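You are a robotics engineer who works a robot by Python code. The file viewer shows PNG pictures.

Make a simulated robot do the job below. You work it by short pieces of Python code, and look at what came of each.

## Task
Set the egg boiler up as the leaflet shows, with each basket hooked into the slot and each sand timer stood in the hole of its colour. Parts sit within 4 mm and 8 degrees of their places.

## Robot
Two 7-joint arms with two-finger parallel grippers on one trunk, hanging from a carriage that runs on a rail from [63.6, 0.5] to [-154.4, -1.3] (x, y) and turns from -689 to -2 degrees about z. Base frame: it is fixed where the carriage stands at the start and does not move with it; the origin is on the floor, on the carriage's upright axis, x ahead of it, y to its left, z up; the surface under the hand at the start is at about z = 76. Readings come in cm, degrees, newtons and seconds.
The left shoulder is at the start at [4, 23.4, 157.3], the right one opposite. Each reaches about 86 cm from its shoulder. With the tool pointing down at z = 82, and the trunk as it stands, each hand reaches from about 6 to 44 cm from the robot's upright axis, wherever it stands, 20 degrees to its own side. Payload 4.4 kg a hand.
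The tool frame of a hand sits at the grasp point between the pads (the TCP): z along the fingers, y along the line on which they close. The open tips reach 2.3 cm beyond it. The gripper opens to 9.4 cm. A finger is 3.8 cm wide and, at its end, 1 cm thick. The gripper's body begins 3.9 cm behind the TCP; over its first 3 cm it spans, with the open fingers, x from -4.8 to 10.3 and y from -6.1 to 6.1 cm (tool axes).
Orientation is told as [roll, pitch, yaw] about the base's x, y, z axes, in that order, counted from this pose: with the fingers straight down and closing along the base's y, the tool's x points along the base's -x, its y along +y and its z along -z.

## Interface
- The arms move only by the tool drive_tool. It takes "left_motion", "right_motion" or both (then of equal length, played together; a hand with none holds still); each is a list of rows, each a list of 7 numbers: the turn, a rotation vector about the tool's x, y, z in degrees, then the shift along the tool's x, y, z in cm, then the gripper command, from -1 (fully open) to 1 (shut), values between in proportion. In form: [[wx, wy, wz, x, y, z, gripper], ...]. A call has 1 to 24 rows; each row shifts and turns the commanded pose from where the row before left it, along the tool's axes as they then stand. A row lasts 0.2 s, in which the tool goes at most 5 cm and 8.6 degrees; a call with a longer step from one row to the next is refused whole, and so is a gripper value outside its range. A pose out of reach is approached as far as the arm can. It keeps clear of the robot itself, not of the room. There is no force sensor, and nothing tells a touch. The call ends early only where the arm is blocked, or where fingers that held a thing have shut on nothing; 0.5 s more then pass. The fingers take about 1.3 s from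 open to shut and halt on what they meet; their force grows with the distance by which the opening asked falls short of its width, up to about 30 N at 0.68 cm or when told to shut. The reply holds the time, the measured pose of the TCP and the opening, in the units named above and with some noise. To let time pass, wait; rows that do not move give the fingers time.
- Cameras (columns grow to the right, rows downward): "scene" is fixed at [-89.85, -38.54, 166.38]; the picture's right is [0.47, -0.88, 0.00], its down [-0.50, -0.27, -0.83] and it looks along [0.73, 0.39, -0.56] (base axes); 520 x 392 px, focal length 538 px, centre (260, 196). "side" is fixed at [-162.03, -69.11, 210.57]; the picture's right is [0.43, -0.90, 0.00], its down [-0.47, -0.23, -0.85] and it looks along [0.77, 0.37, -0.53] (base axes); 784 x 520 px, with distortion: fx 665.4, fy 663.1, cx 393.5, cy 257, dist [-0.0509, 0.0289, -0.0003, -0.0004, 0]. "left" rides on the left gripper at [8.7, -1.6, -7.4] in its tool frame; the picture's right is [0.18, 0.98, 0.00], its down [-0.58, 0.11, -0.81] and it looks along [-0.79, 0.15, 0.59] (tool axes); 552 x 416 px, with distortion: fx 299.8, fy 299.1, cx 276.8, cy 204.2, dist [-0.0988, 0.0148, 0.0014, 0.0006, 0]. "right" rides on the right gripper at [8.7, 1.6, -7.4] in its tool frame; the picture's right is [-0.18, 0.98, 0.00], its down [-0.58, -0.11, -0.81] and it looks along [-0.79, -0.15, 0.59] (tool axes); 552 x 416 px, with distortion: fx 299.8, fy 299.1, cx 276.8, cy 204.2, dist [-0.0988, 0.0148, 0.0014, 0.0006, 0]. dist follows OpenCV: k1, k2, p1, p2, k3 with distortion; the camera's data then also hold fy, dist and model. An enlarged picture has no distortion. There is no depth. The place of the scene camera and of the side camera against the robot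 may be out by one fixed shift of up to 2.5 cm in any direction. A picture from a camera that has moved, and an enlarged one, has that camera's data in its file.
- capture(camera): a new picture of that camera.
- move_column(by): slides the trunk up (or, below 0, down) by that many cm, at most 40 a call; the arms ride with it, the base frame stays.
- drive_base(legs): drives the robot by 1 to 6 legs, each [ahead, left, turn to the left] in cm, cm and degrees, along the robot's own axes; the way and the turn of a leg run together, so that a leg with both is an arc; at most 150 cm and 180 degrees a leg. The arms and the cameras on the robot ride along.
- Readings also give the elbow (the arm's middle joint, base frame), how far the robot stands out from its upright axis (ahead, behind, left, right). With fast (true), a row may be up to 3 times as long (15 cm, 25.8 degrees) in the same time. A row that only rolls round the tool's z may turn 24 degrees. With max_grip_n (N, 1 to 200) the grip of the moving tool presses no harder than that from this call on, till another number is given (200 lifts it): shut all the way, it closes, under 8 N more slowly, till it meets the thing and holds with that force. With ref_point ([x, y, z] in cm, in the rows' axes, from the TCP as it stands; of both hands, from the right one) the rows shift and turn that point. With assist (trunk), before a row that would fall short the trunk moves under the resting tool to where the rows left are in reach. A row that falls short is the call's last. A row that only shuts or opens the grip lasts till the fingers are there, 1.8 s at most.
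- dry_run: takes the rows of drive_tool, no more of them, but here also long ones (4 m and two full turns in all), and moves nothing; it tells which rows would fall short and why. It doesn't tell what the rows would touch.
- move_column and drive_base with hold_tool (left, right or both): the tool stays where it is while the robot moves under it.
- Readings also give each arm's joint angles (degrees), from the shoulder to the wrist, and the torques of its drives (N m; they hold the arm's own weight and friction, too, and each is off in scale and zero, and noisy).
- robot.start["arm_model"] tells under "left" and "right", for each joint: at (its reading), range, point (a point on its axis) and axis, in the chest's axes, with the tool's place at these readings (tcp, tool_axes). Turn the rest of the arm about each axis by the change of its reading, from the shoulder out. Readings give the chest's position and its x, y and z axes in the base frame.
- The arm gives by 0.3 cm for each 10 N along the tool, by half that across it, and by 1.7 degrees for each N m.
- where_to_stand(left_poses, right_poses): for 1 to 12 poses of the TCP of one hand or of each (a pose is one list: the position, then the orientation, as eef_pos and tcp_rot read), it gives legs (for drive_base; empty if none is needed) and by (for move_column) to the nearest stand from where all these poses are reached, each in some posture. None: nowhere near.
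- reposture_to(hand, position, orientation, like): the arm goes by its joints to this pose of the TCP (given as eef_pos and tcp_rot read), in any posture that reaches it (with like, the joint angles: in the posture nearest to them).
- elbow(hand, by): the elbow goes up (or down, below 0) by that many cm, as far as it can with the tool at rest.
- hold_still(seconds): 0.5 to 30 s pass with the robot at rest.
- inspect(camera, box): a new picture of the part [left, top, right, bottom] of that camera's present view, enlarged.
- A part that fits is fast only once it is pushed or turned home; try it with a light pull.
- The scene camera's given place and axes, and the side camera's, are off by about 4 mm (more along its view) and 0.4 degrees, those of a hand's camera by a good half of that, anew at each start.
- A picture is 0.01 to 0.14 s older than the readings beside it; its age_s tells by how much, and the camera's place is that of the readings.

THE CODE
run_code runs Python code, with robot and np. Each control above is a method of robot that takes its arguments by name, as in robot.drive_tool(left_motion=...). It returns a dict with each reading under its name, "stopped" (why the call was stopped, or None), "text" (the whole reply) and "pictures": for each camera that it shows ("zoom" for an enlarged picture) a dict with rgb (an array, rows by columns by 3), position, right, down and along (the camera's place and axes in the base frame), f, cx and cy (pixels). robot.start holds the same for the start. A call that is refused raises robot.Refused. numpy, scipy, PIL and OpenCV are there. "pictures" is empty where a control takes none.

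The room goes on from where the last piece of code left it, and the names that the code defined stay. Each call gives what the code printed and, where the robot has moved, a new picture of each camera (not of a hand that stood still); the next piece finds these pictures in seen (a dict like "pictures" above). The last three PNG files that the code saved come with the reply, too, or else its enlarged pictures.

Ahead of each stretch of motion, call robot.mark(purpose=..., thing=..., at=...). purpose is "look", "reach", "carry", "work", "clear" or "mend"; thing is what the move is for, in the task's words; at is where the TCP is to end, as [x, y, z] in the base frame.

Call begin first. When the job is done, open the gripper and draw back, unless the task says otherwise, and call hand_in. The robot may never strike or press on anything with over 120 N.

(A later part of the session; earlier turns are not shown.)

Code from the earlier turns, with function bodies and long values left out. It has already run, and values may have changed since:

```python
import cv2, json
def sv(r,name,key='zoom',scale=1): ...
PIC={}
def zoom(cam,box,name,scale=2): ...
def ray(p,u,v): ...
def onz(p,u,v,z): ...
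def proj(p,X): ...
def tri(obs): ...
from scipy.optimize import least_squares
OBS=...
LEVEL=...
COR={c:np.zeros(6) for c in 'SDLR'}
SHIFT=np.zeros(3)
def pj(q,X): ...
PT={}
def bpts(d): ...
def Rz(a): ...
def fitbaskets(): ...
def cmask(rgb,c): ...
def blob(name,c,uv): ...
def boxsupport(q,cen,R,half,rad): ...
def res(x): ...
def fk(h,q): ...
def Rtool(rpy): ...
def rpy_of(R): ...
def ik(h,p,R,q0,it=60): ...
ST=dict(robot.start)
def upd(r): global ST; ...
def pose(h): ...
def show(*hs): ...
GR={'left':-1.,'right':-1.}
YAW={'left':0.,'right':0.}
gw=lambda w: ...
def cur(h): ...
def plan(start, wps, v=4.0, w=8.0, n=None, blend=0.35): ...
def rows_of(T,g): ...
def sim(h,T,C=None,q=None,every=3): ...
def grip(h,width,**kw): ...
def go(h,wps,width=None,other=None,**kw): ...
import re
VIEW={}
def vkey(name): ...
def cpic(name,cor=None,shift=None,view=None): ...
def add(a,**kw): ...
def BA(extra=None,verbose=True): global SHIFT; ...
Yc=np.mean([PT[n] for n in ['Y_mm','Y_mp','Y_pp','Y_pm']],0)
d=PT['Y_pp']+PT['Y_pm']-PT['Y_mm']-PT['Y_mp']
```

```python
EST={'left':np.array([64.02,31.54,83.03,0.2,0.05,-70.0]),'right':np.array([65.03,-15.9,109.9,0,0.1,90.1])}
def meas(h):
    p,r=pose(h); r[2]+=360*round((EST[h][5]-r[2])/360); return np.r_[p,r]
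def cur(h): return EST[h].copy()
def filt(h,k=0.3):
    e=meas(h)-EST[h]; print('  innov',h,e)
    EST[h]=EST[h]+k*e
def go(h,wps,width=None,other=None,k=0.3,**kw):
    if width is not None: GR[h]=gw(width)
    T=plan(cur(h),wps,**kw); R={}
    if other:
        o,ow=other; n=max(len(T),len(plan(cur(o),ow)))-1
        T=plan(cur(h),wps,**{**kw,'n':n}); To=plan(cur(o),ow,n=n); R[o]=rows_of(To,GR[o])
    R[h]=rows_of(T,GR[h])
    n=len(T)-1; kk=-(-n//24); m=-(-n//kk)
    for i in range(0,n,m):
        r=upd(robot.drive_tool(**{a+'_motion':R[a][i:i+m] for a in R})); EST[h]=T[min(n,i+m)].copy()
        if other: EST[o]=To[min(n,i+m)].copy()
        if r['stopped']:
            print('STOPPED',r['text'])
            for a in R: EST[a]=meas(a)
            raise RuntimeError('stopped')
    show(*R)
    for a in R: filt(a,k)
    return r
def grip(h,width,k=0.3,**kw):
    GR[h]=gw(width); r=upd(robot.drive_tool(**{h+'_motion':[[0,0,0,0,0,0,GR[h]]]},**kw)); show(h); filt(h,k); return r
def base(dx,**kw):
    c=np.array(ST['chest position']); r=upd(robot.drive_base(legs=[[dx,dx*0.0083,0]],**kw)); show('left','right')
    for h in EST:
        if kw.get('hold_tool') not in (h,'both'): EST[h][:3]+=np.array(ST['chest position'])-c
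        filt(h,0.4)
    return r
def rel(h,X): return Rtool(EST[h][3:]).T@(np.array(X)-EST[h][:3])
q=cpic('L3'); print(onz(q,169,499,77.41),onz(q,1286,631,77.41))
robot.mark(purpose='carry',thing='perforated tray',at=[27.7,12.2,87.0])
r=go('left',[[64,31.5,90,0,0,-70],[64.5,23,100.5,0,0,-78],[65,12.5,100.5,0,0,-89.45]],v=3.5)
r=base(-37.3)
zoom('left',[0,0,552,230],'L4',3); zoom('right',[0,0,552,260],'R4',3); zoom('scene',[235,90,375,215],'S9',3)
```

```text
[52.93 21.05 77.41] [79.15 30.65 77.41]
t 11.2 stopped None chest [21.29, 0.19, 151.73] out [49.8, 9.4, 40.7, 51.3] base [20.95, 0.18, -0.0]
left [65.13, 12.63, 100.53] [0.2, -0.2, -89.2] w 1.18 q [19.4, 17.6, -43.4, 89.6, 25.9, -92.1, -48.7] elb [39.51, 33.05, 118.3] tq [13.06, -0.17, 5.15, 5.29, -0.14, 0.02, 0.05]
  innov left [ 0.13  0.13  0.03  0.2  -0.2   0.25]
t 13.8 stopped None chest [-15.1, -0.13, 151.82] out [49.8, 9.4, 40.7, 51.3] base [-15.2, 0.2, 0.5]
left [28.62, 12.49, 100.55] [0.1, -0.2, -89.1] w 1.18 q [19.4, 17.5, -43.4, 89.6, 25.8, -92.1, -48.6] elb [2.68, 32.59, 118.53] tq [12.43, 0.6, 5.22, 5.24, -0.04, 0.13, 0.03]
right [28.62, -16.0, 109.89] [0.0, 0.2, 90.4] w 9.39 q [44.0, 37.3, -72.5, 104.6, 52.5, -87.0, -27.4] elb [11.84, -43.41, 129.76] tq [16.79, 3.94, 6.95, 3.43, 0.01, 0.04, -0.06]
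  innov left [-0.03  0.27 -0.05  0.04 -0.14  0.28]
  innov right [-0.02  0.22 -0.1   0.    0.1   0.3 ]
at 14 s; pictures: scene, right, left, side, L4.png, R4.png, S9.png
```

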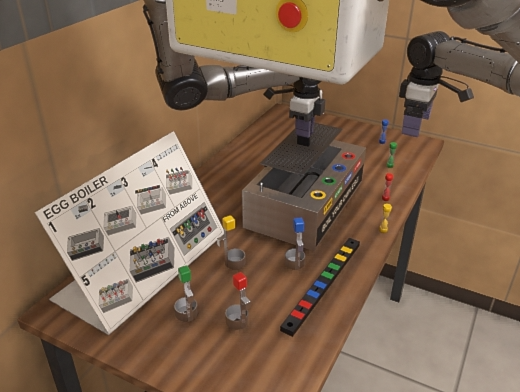

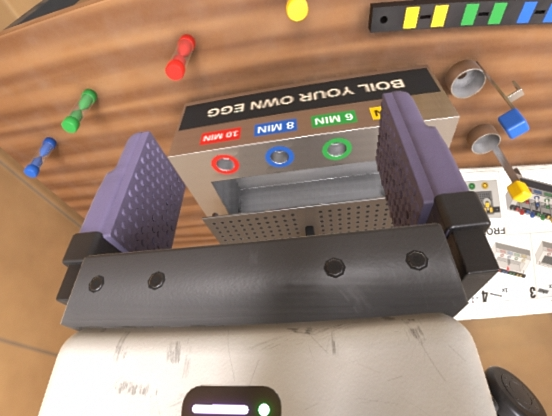

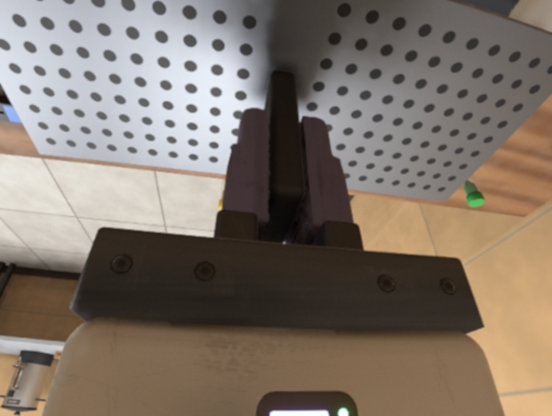

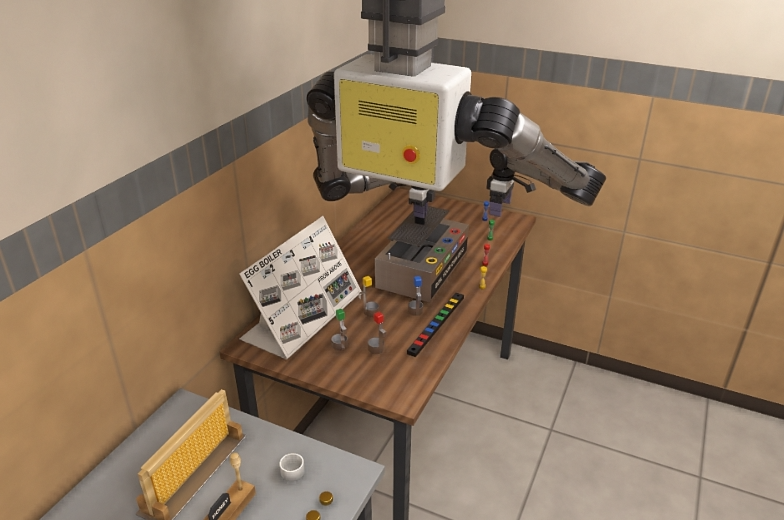

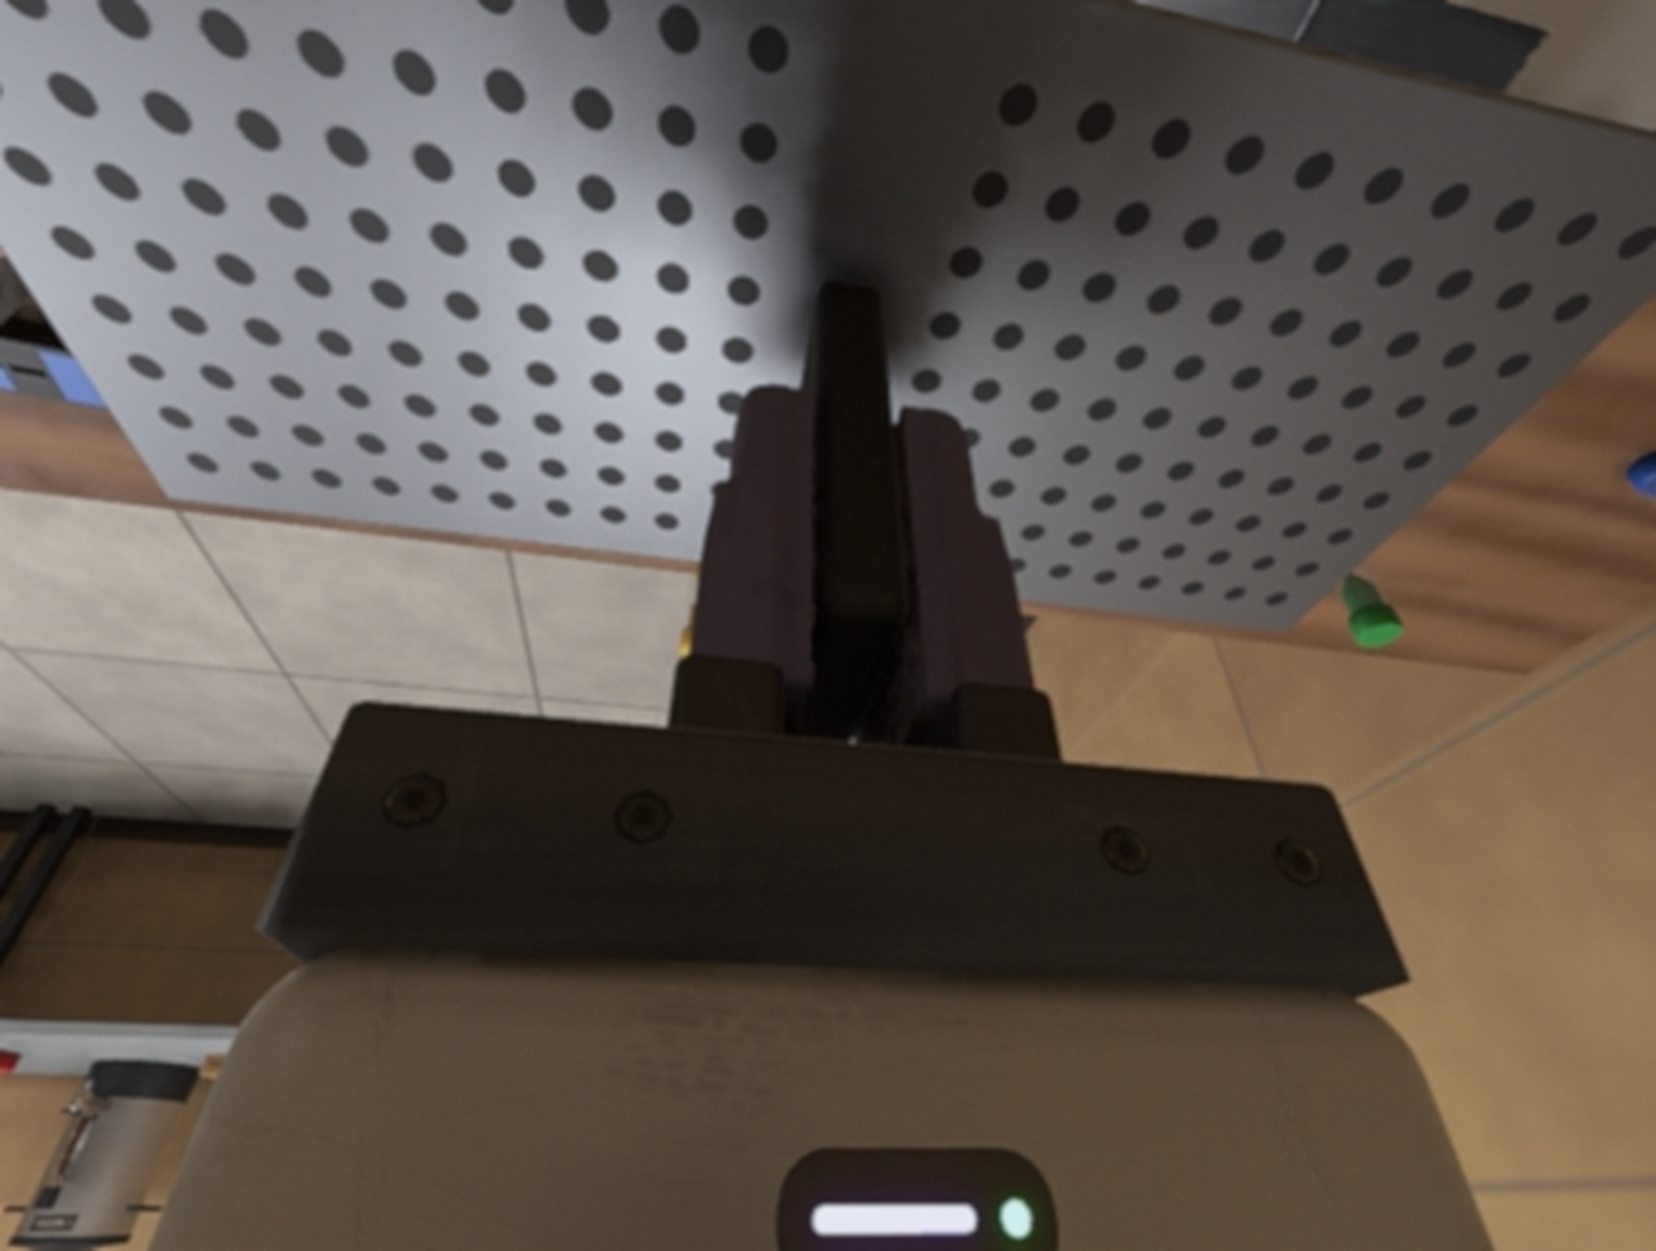

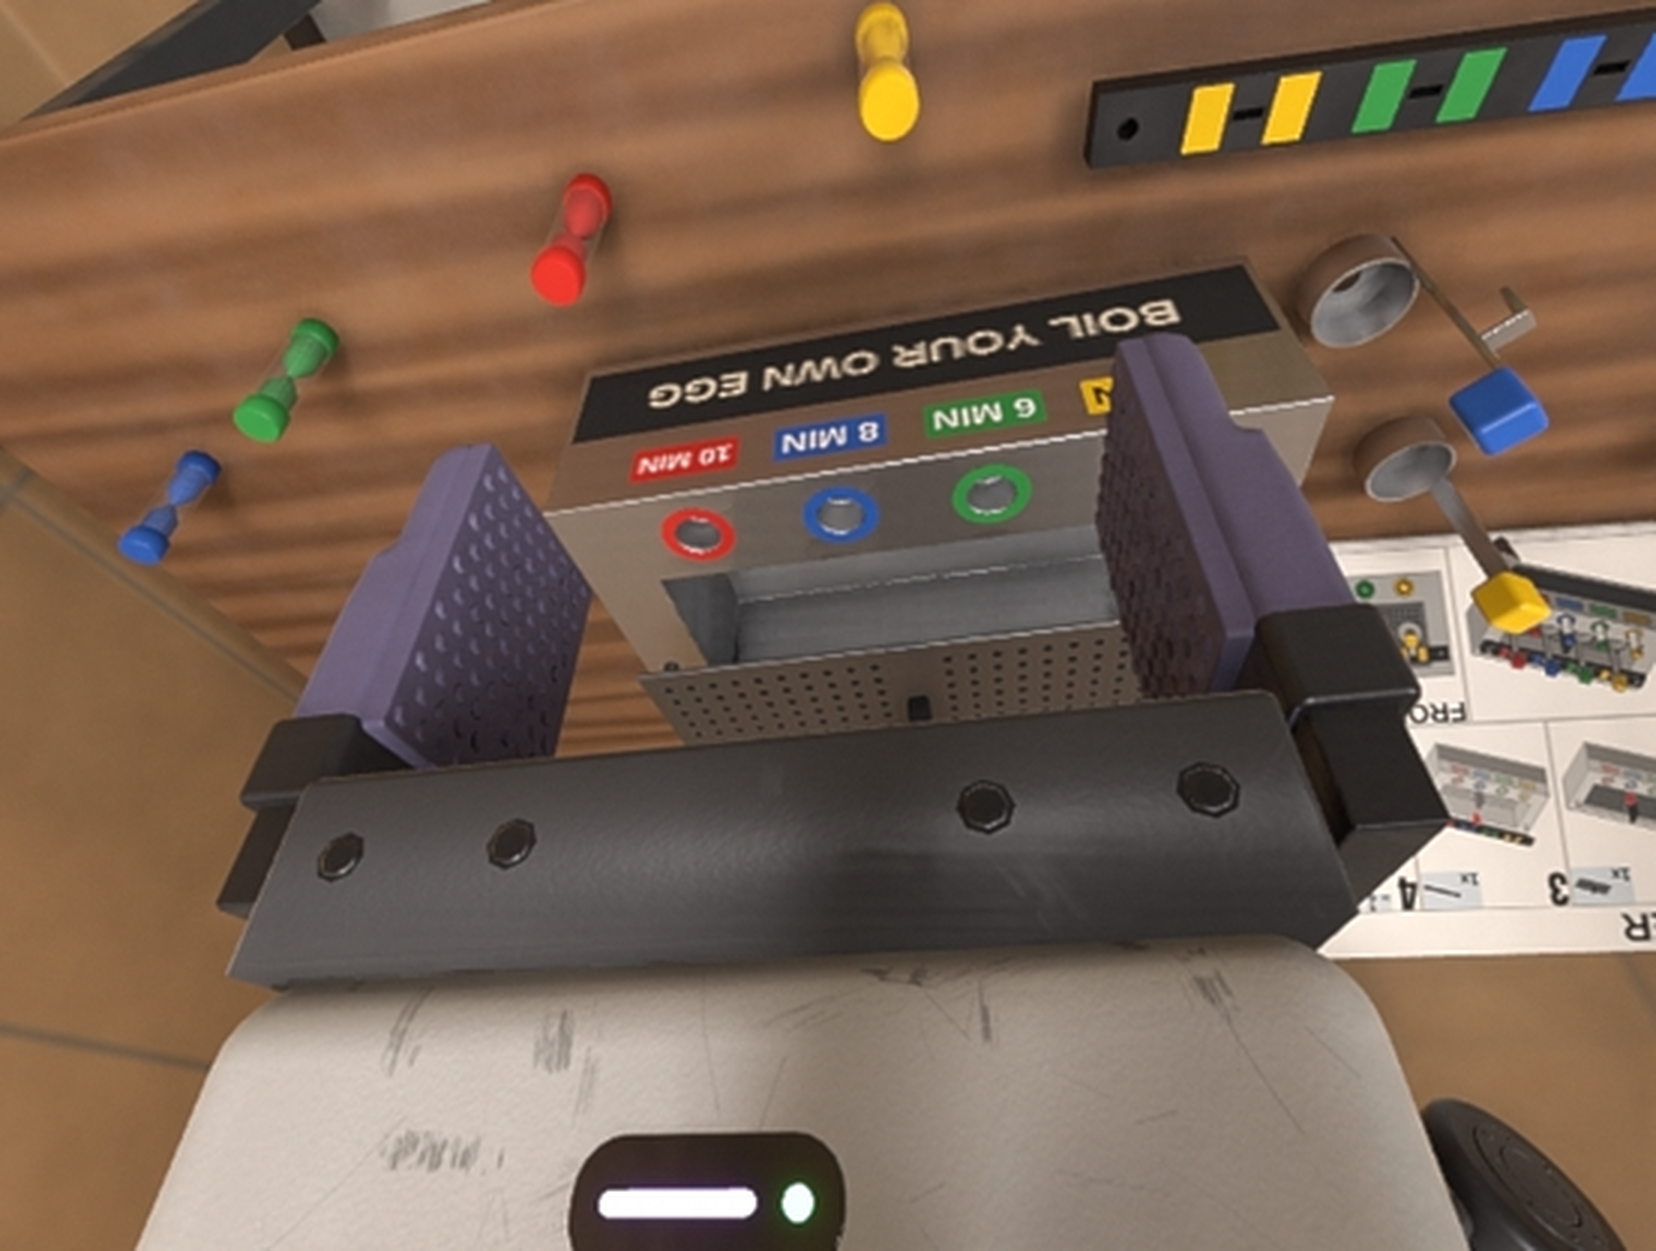

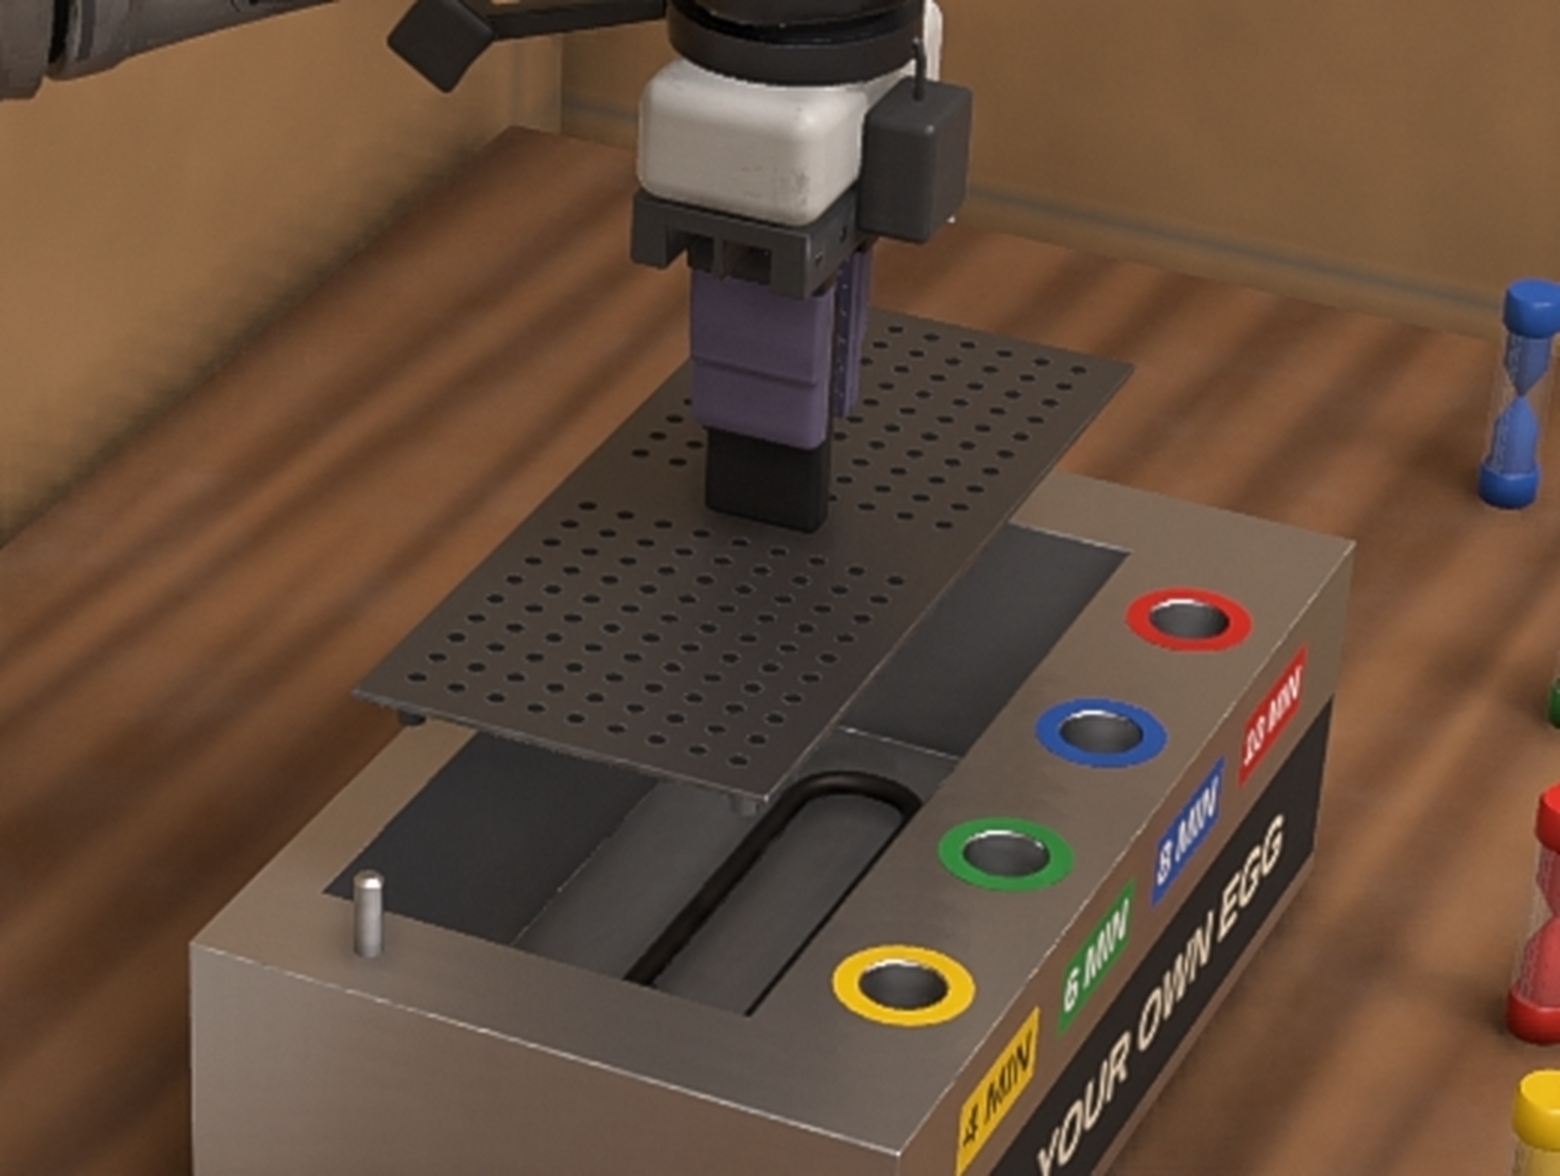

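```python
add('S9',Z_mp=(353,691),Z_mm=(766,797),Z_pm=(1135,364),H_r=(1189,620),H_b=(1101,733),H_g=(1006,854),H_y=(903,985),I_mm=(748,1016),I_mp=(323,891),I_pm=(1131,552),B_mm=(899,1154),B_mp=(191,944),B_pm=(1355,541),P_m=(369,877))
add('L4',Z_mm=(169,499),Z_pm=(1286,631),I_pp=(1547,34),Tg=(1378,631))
add('R4',Z_pm=(640,680),H_r=(698,534),H_b=(841,515),H_g=(991,494),B_mm=(1334,397),B_pm=(546,514),I_pm=(662,581),Tr=(557,281),Tg=(257,423),Tb=(142,549),Ty=(889,111),r_hy=(1128,128),r_sy=(1248,114),r_sg=(1426,92),r_sb=(1611,68))
add('D2',Ty=(1371,579)); add('D1',Ty=(967,943))
add('D3',r_hr=(975,874),r_sr=(1057,777),r_sb=(1167,644),r_sg=(1271,519),r_sy=(1371,399),r_hy=(1437,319))
add('S6',r_hr=(453,1007),r_sr=(579,843),r_sb=(745,623),r_sg=(897,423),r_sy=(1039,237),r_hy=(1130,115))
LEVEL[2].append('Ty'); LEVEL.append(['r_hr','r_sr','r_sb','r_sg','r_sy','r_hy'])
N=np.linalg.norm
def ex(P): return [(N(P['Z_mp']-P['Z_mm'])-N(P['Y_mp']-P['Y_mm']))/.04,(N(P['Z_pm']-P['Z_mm'])-N(P['Y_pm']-P['Y_mm']))/.04,(P['Z_mp']-P['Z_mm'])@(P['Z_pm']-P['Z_mm'])/28/.03]
BA(ex)
print('tray c',(PT['Z_mp']+PT['Z_pm'])/2,np.degrees(np.arctan2(*(PT['Z_pm']-PT['Z_mm'])[[1,0]])),EST['left'])
Ic=np.mean([PT[n] for n in ['I_mm','I_mp','I_pp','I_pm']],0); d=PT['I_pp']+PT['I_pm']-PT['I_mm']-PT['I_mp']; print('basin',Ic,np.degrees(np.arctan2(d[1],d[0])))
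o,d=ray(cpic('D2'),650,260); print('floor',o+d*(PT['I_pp'][0]-o[0])/d[0])
```

```text
cost 52.0 shift [-0.69  1.25 -0.88]
S [-0.05  0.03 -0.03  0.19  0.15 -0.32] [0.22 0.22 0.42 0.06 0.07 0.07]
D [-0.03  0.01  0.11 -0.13  0.16 -0.31] [0.23 0.22 0.43 0.06 0.07 0.07]
L [-0.12 -0.13 -0.26 -0.14  0.25  0.24] [0.07 0.12 0.1  0.11 0.1  0.09]
R [ 0.32  0.01 -0.28 -0.16 -0.1   0.14] [0.07 0.11 0.11 0.1  0.09 0.08]
B_pp [45.78 20.78 89.05] [0.07 0.06 0.14]
B_pm [46.01 -0.   89.04] [0.06 0.06 0.14]
B_mp [ 9.07 20.51 89.05] [0.1  0.09 0.15]
B_mm [ 9.28 -0.31 89.04] [0.09 0.07 0.14]
I_pp [41.92 18.8  89.04] [0.06 0.05 0.14]
I_pm [42.    5.89 89.05] [0.07 0.05 0.14]
I_mp [13.08 18.6  89.04] [0.1  0.08 0.15]
I_mm [13.17  5.69 89.05] [0.09 0.07 0.15]
H_r [38.83  2.77 89.06] [0.07 0.06 0.14]
H_b [31.41  2.74 89.05] [0.08 0.06 0.14]
H_g [23.96  2.68 89.05] [0.08 0.06 0.14]
H_y [16.52  2.65 89.05] [0.09 0.07 0.15]
P_p [43.81 16.34 91.47] [0.07 0.05 0.15]
P_m [11.03 16.1  91.47] [0.12 0.08 0.15]
Tg [60.71 -4.57 84.34] [0.07 0.06 0.15]
Tb [75.08  2.51 84.34] [0.08 0.07 0.15]
Tr [41.99 -8.94 84.34] [0.07 0.06 0.15]
Wg [60.69 -4.61 80.28] [0.08 0.07 0.15]
Wb [75.11  2.47 80.28] [0.09 0.07 0.16]
Y_mm [52.8  20.96 77.4 ] [0.06 0.06 0.15]
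Y_mp [48.55 32.44 77.4 ] [0.08 0.07 0.15]
Y_pp [74.98 42.14 77.4 ] [0.09 0.08 0.15]
Y_pm [79.21 30.73 77.39] [0.09 0.08 0.15]
K_pm [ 87.42 -16.05  75.95] [0.12 0.08 0.17]
K_pp [86.91 49.44 75.95] [0.17 0.13 0.17]
Yh [63.87 31.56 84.73] [0.09 0.06 0.16]
Z_mp [14.37 18.4  94.88] [0.09 0.09 0.16]
Z_mm [14.56  6.17 95.03] [0.08 0.08 0.15]
Z_pm [42.71  6.61 95.03] [0.07 0.07 0.15]
Ty [ 26.86 -12.9   84.35] [0.08 0.07 0.15]
r_hy [16.26 -7.79 77.66] [0.1  0.07 0.15]
r_sy [11.05 -7.46 77.66] [0.1  0.08 0.15]
r_sg [ 3.58 -6.96 77.66] [0.11 0.08 0.15]
r_sb [-3.85 -6.48 77.66] [0.11 0.09 0.15]
r_hr [-16.53  -5.64  77.66] [0.13 0.1  0.15]
r_sr [-11.33  -6.01  77.66] [0.12 0.09 0.15]
tray c [28.54 12.5  94.95] 0.9073491722384471 [ 28.64  12.33 100.58   0.08  -0.12 -89.27]
basin [27.54 12.24 89.04] 0.39663240495366175
floor [41.92 18.74 80.16]
at 14 s; pictures: none, as the robot has not moved
```

```python
r=go('left',[[27.64,12.1,97.5,0,0,-89.7],[27.64,12.1,95.3,0,0,-89.7]],v=2.5)
zoom('scene',[235,110,375,215],'S10',3); zoom('right',[150,100,420,260],'R5',2)
```

```text
t 15.2 stopped None chest [-15.14, -0.13, 151.82] out [49.8, 9.4, 39.9, 51.3] base [-15.25, 0.2, 0.5]
left [27.62, 12.21, 95.22] [0.1, -0.2, -89.6] w 1.18 q [17.8, 16.0, -45.2, 81.7, 24.0, -83.9, -50.3] elb [2.1, 31.51, 117.74] tq [12.44, 0.51, 5.19, 5.28, 0.05, 0.04, -0.02]
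  innov left [-0.02  0.11 -0.08  0.1  -0.2   0.1 ]
at 15 s; pictures: scene, left, side, S10.png, R5.png
```

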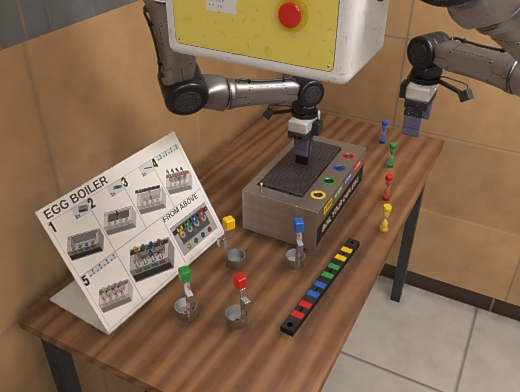

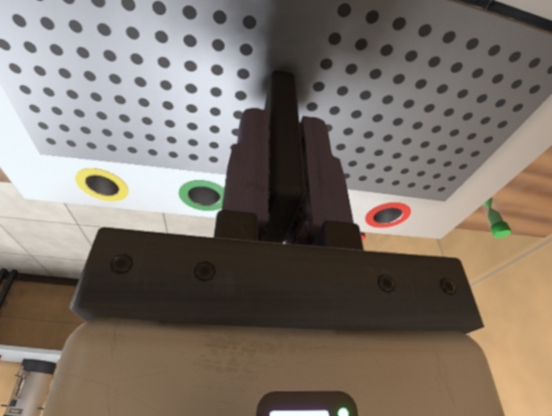

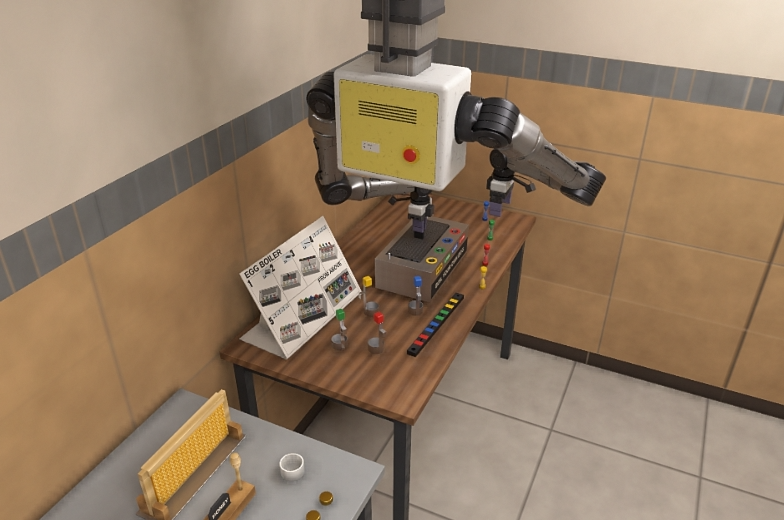

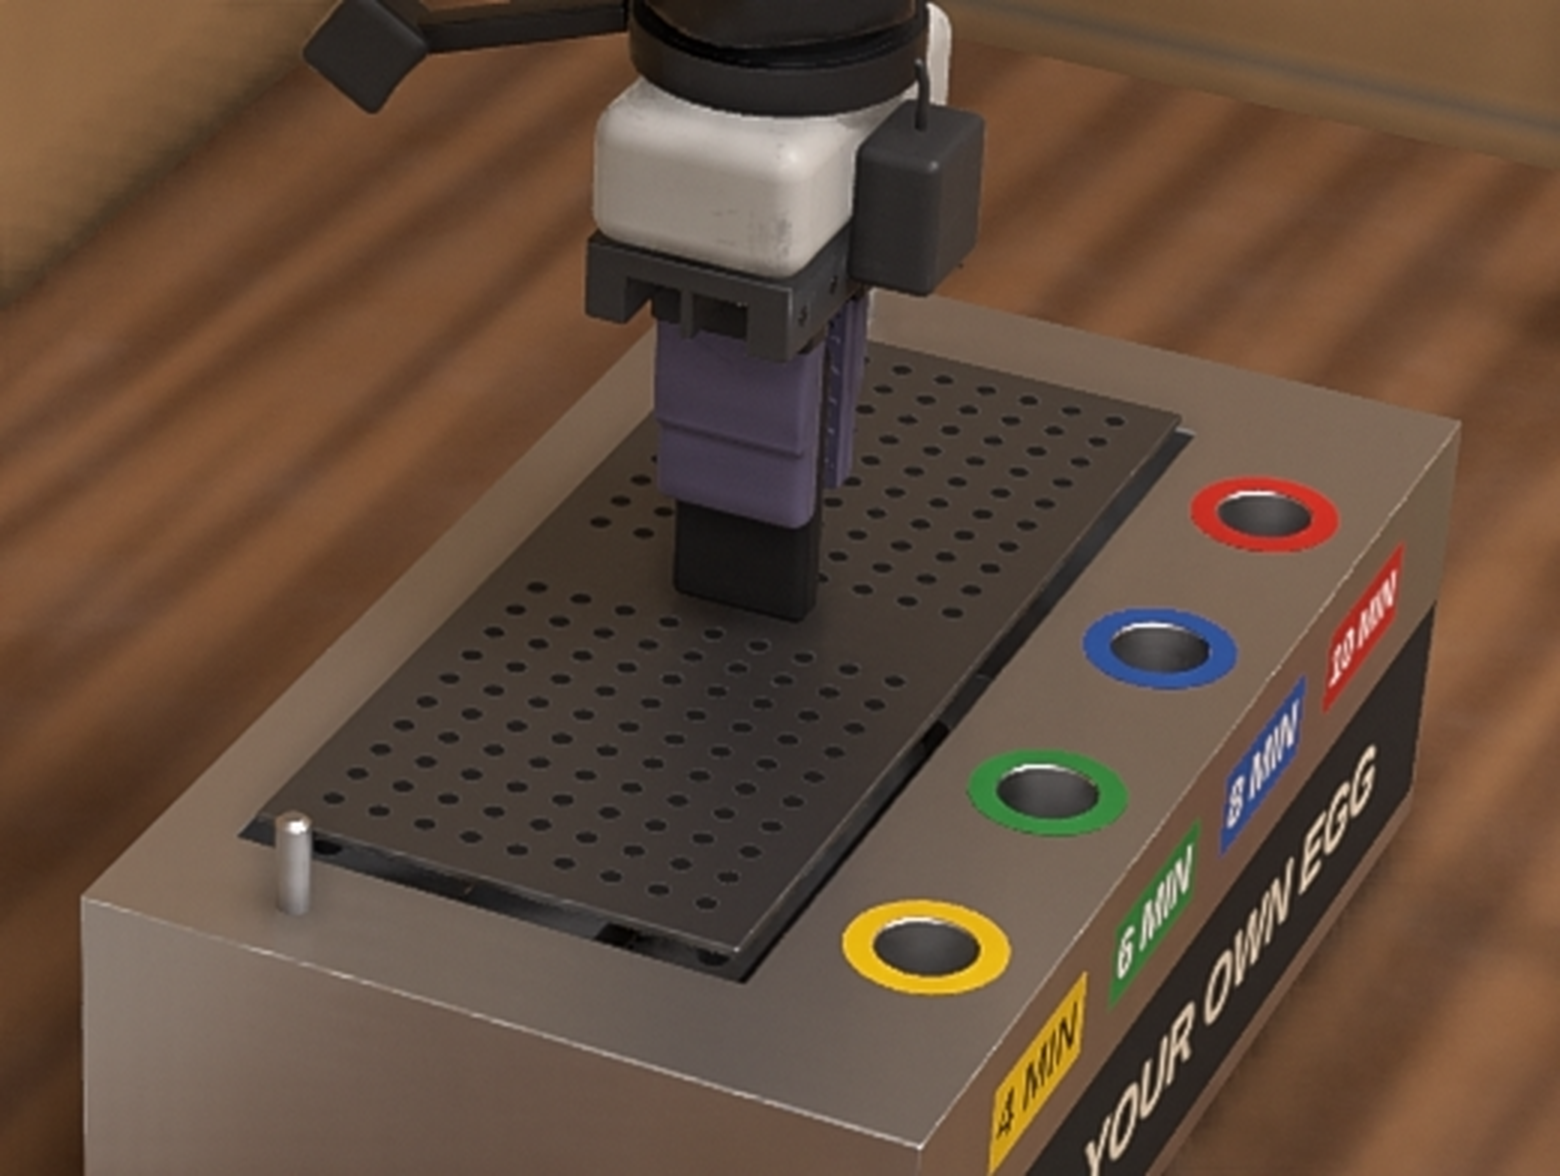

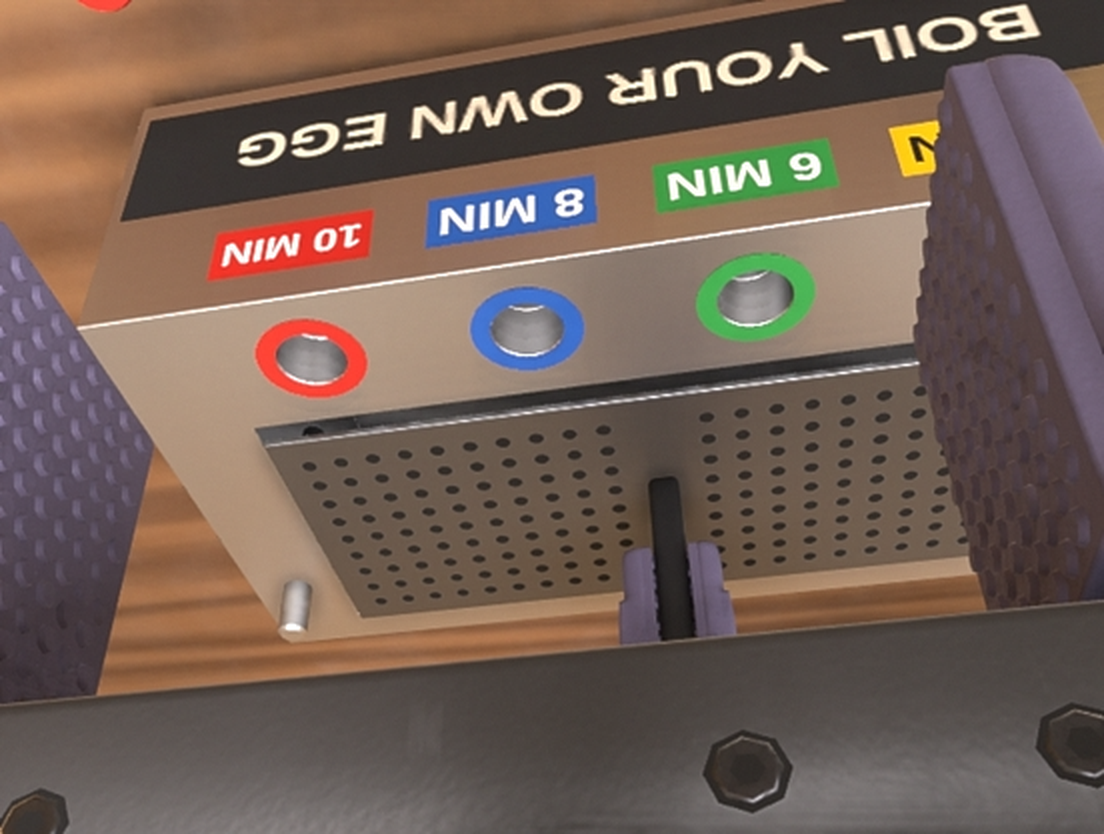

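```python
zoom('left',[0,60,552,260],'L5',3)
def ring(name,c,X):
    q=cpic(name); k=blob(name,c,pj(q,X)); e=cv2.fitEllipse(k.astype(np.float32))
    P=np.array([onz(q,u,v,X[2]) for u,v in k])[:,:2]
    s=least_squares(lambda x:N(P-x[:2],axis=1)-x[2],[*X[:2],1.8],loss='soft_l1',f_scale=.03)
    return tuple(pj(q,[*s.x[:2],X[2]])),s.x,np.std(s.fun)
for c in 'rbg': print(ring('R5',c,PT['H_'+c])); add('R5',**{'H_'+c:ring('R5',c,PT['H_'+c])[0]})
for c in 'rbgy': print(ring('S10',c,PT['H_'+c])); add('S10',**{'H_'+c:ring('S10',c,PT['H_'+c])[0]})
add('R5',P_p=(292,633),I_pm=(255,429),B_pm=(79,329),V_pm=(267,447),V_pp=(362,618))
add('S10',V_pm=(1183,415),V_mm=(738,949),V_mp=(256,815))
add('L5',V_mm=(0,0)); OBS['V_mm']=OBS['V_mm'][:1]
for n in ['V_pp','V_mm','V_mp']: print(n,onz(cpic(OBS[n][0][0]),*OBS[n][0][1:],89.7)); OBS.pop(n)
print(tri([(cpic(a),u,v) for a,u,v in OBS['V_pm']]))
```

```text
((np.float64(311.74648350621914), np.float64(360.01703874779787)), array([38.82,  2.83,  1.86]), np.float64(0.012213134074409429))
((np.float64(527.5168507714335), np.float64(330.2548822292408)), array([31.33,  2.78,  1.85]), np.float64(0.013437611285302953))
((np.float64(755.3368800645446), np.float64(298.94082806405953)), array([23.86,  2.73,  1.92]), np.float64(0.013498019041701947))
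((np.float64(1264.290231283947), np.float64(514.1648935343426)), array([38.87,  2.79,  1.89]), np.float64(0.018538329959046664))
((np.float64(1159.753615563066), np.float64(648.0738282504569)), array([31.4 ,  2.74,  1.83]), np.float64(0.015242120986295469))
((np.float64(1047.3822009744172), np.float64(791.9056237457968)), array([23.95,  2.69,  1.93]), np.float64(0.01838667928424188))
((np.float64(925.559130426155), np.float64(947.1727101539293)), array([16.49,  2.65,  1.95]), np.float64(0.02640054402382971))
V_pp [41.56 18.31 89.7 ]
V_mm [13.48  6.01 89.7 ]
V_mp [13.18 18.2  89.7 ]
(array([41.52,  6.1 , 89.8 ]), [0.02, 0.02])
at 15 s; pictures: L5.png
```

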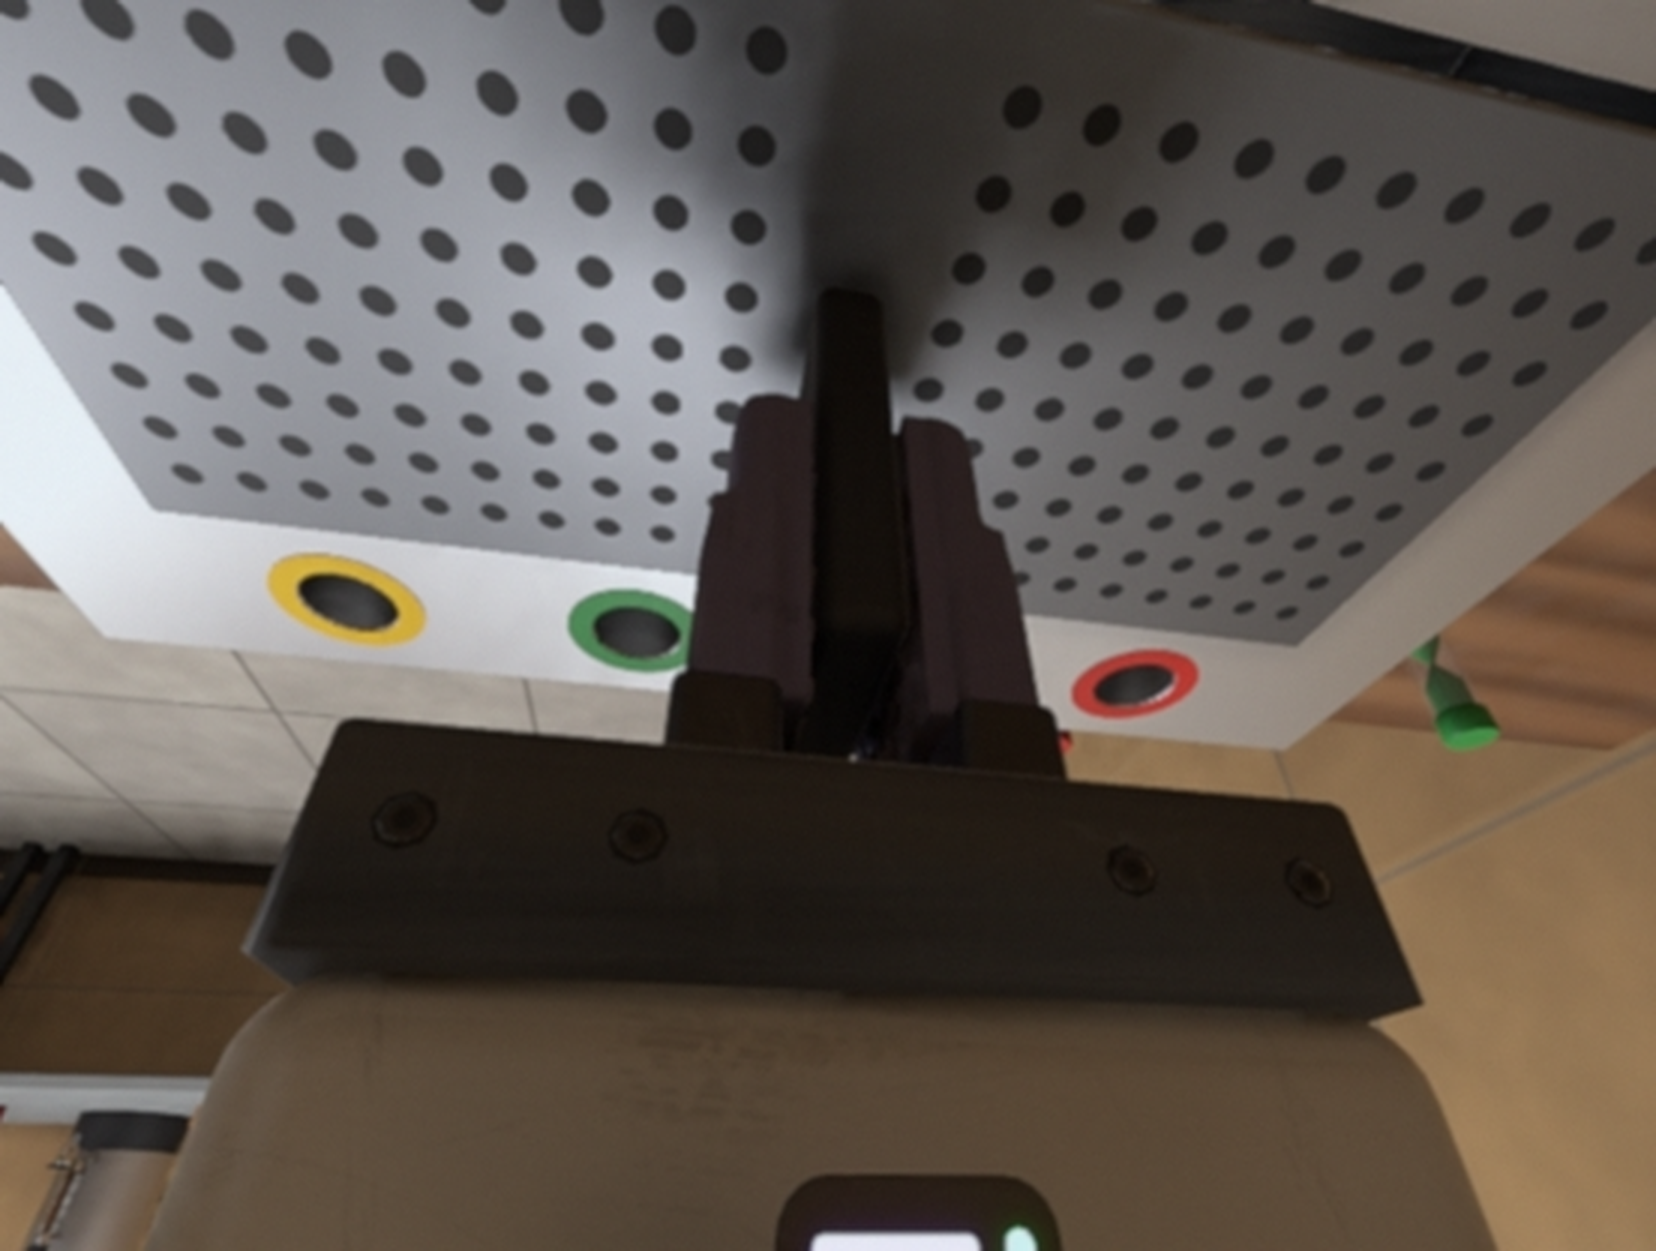

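```python
add('L5',H_y=ring('L5','y',PT['H_y'])[0],H_r=ring('L5','r',PT['H_r'])[0],B_mm=(106,637),B_pm=(1284,751),V_pm=(1297,646),Tg=(1472,738))
r=go('left',[[27.69,12.15,87.1,0.03,-0.06,-89.67]],v=1.8)
zoom('left',[0,0,552,230],'L6',3)
```

```text
t 16.8 stopped None chest [-15.14, -0.14, 151.82] out [49.8, 9.4, 36.6, 51.3] base [-15.24, 0.2, 0.5]
left [27.53, 12.25, 87.11] [0.1, -0.1, -89.6] w 1.18 q [19.1, 10.9, -46.8, 62.2, 22.7, -69.3, -54.5] elb [2.65, 27.99, 117.48] tq [11.92, -0.64, 3.97, 4.86, 0.06, 0.12, -0.01]
  innov left [-0.16  0.1   0.01  0.07 -0.04  0.07]
at 17 s; pictures: scene, left, side, L6.png
```

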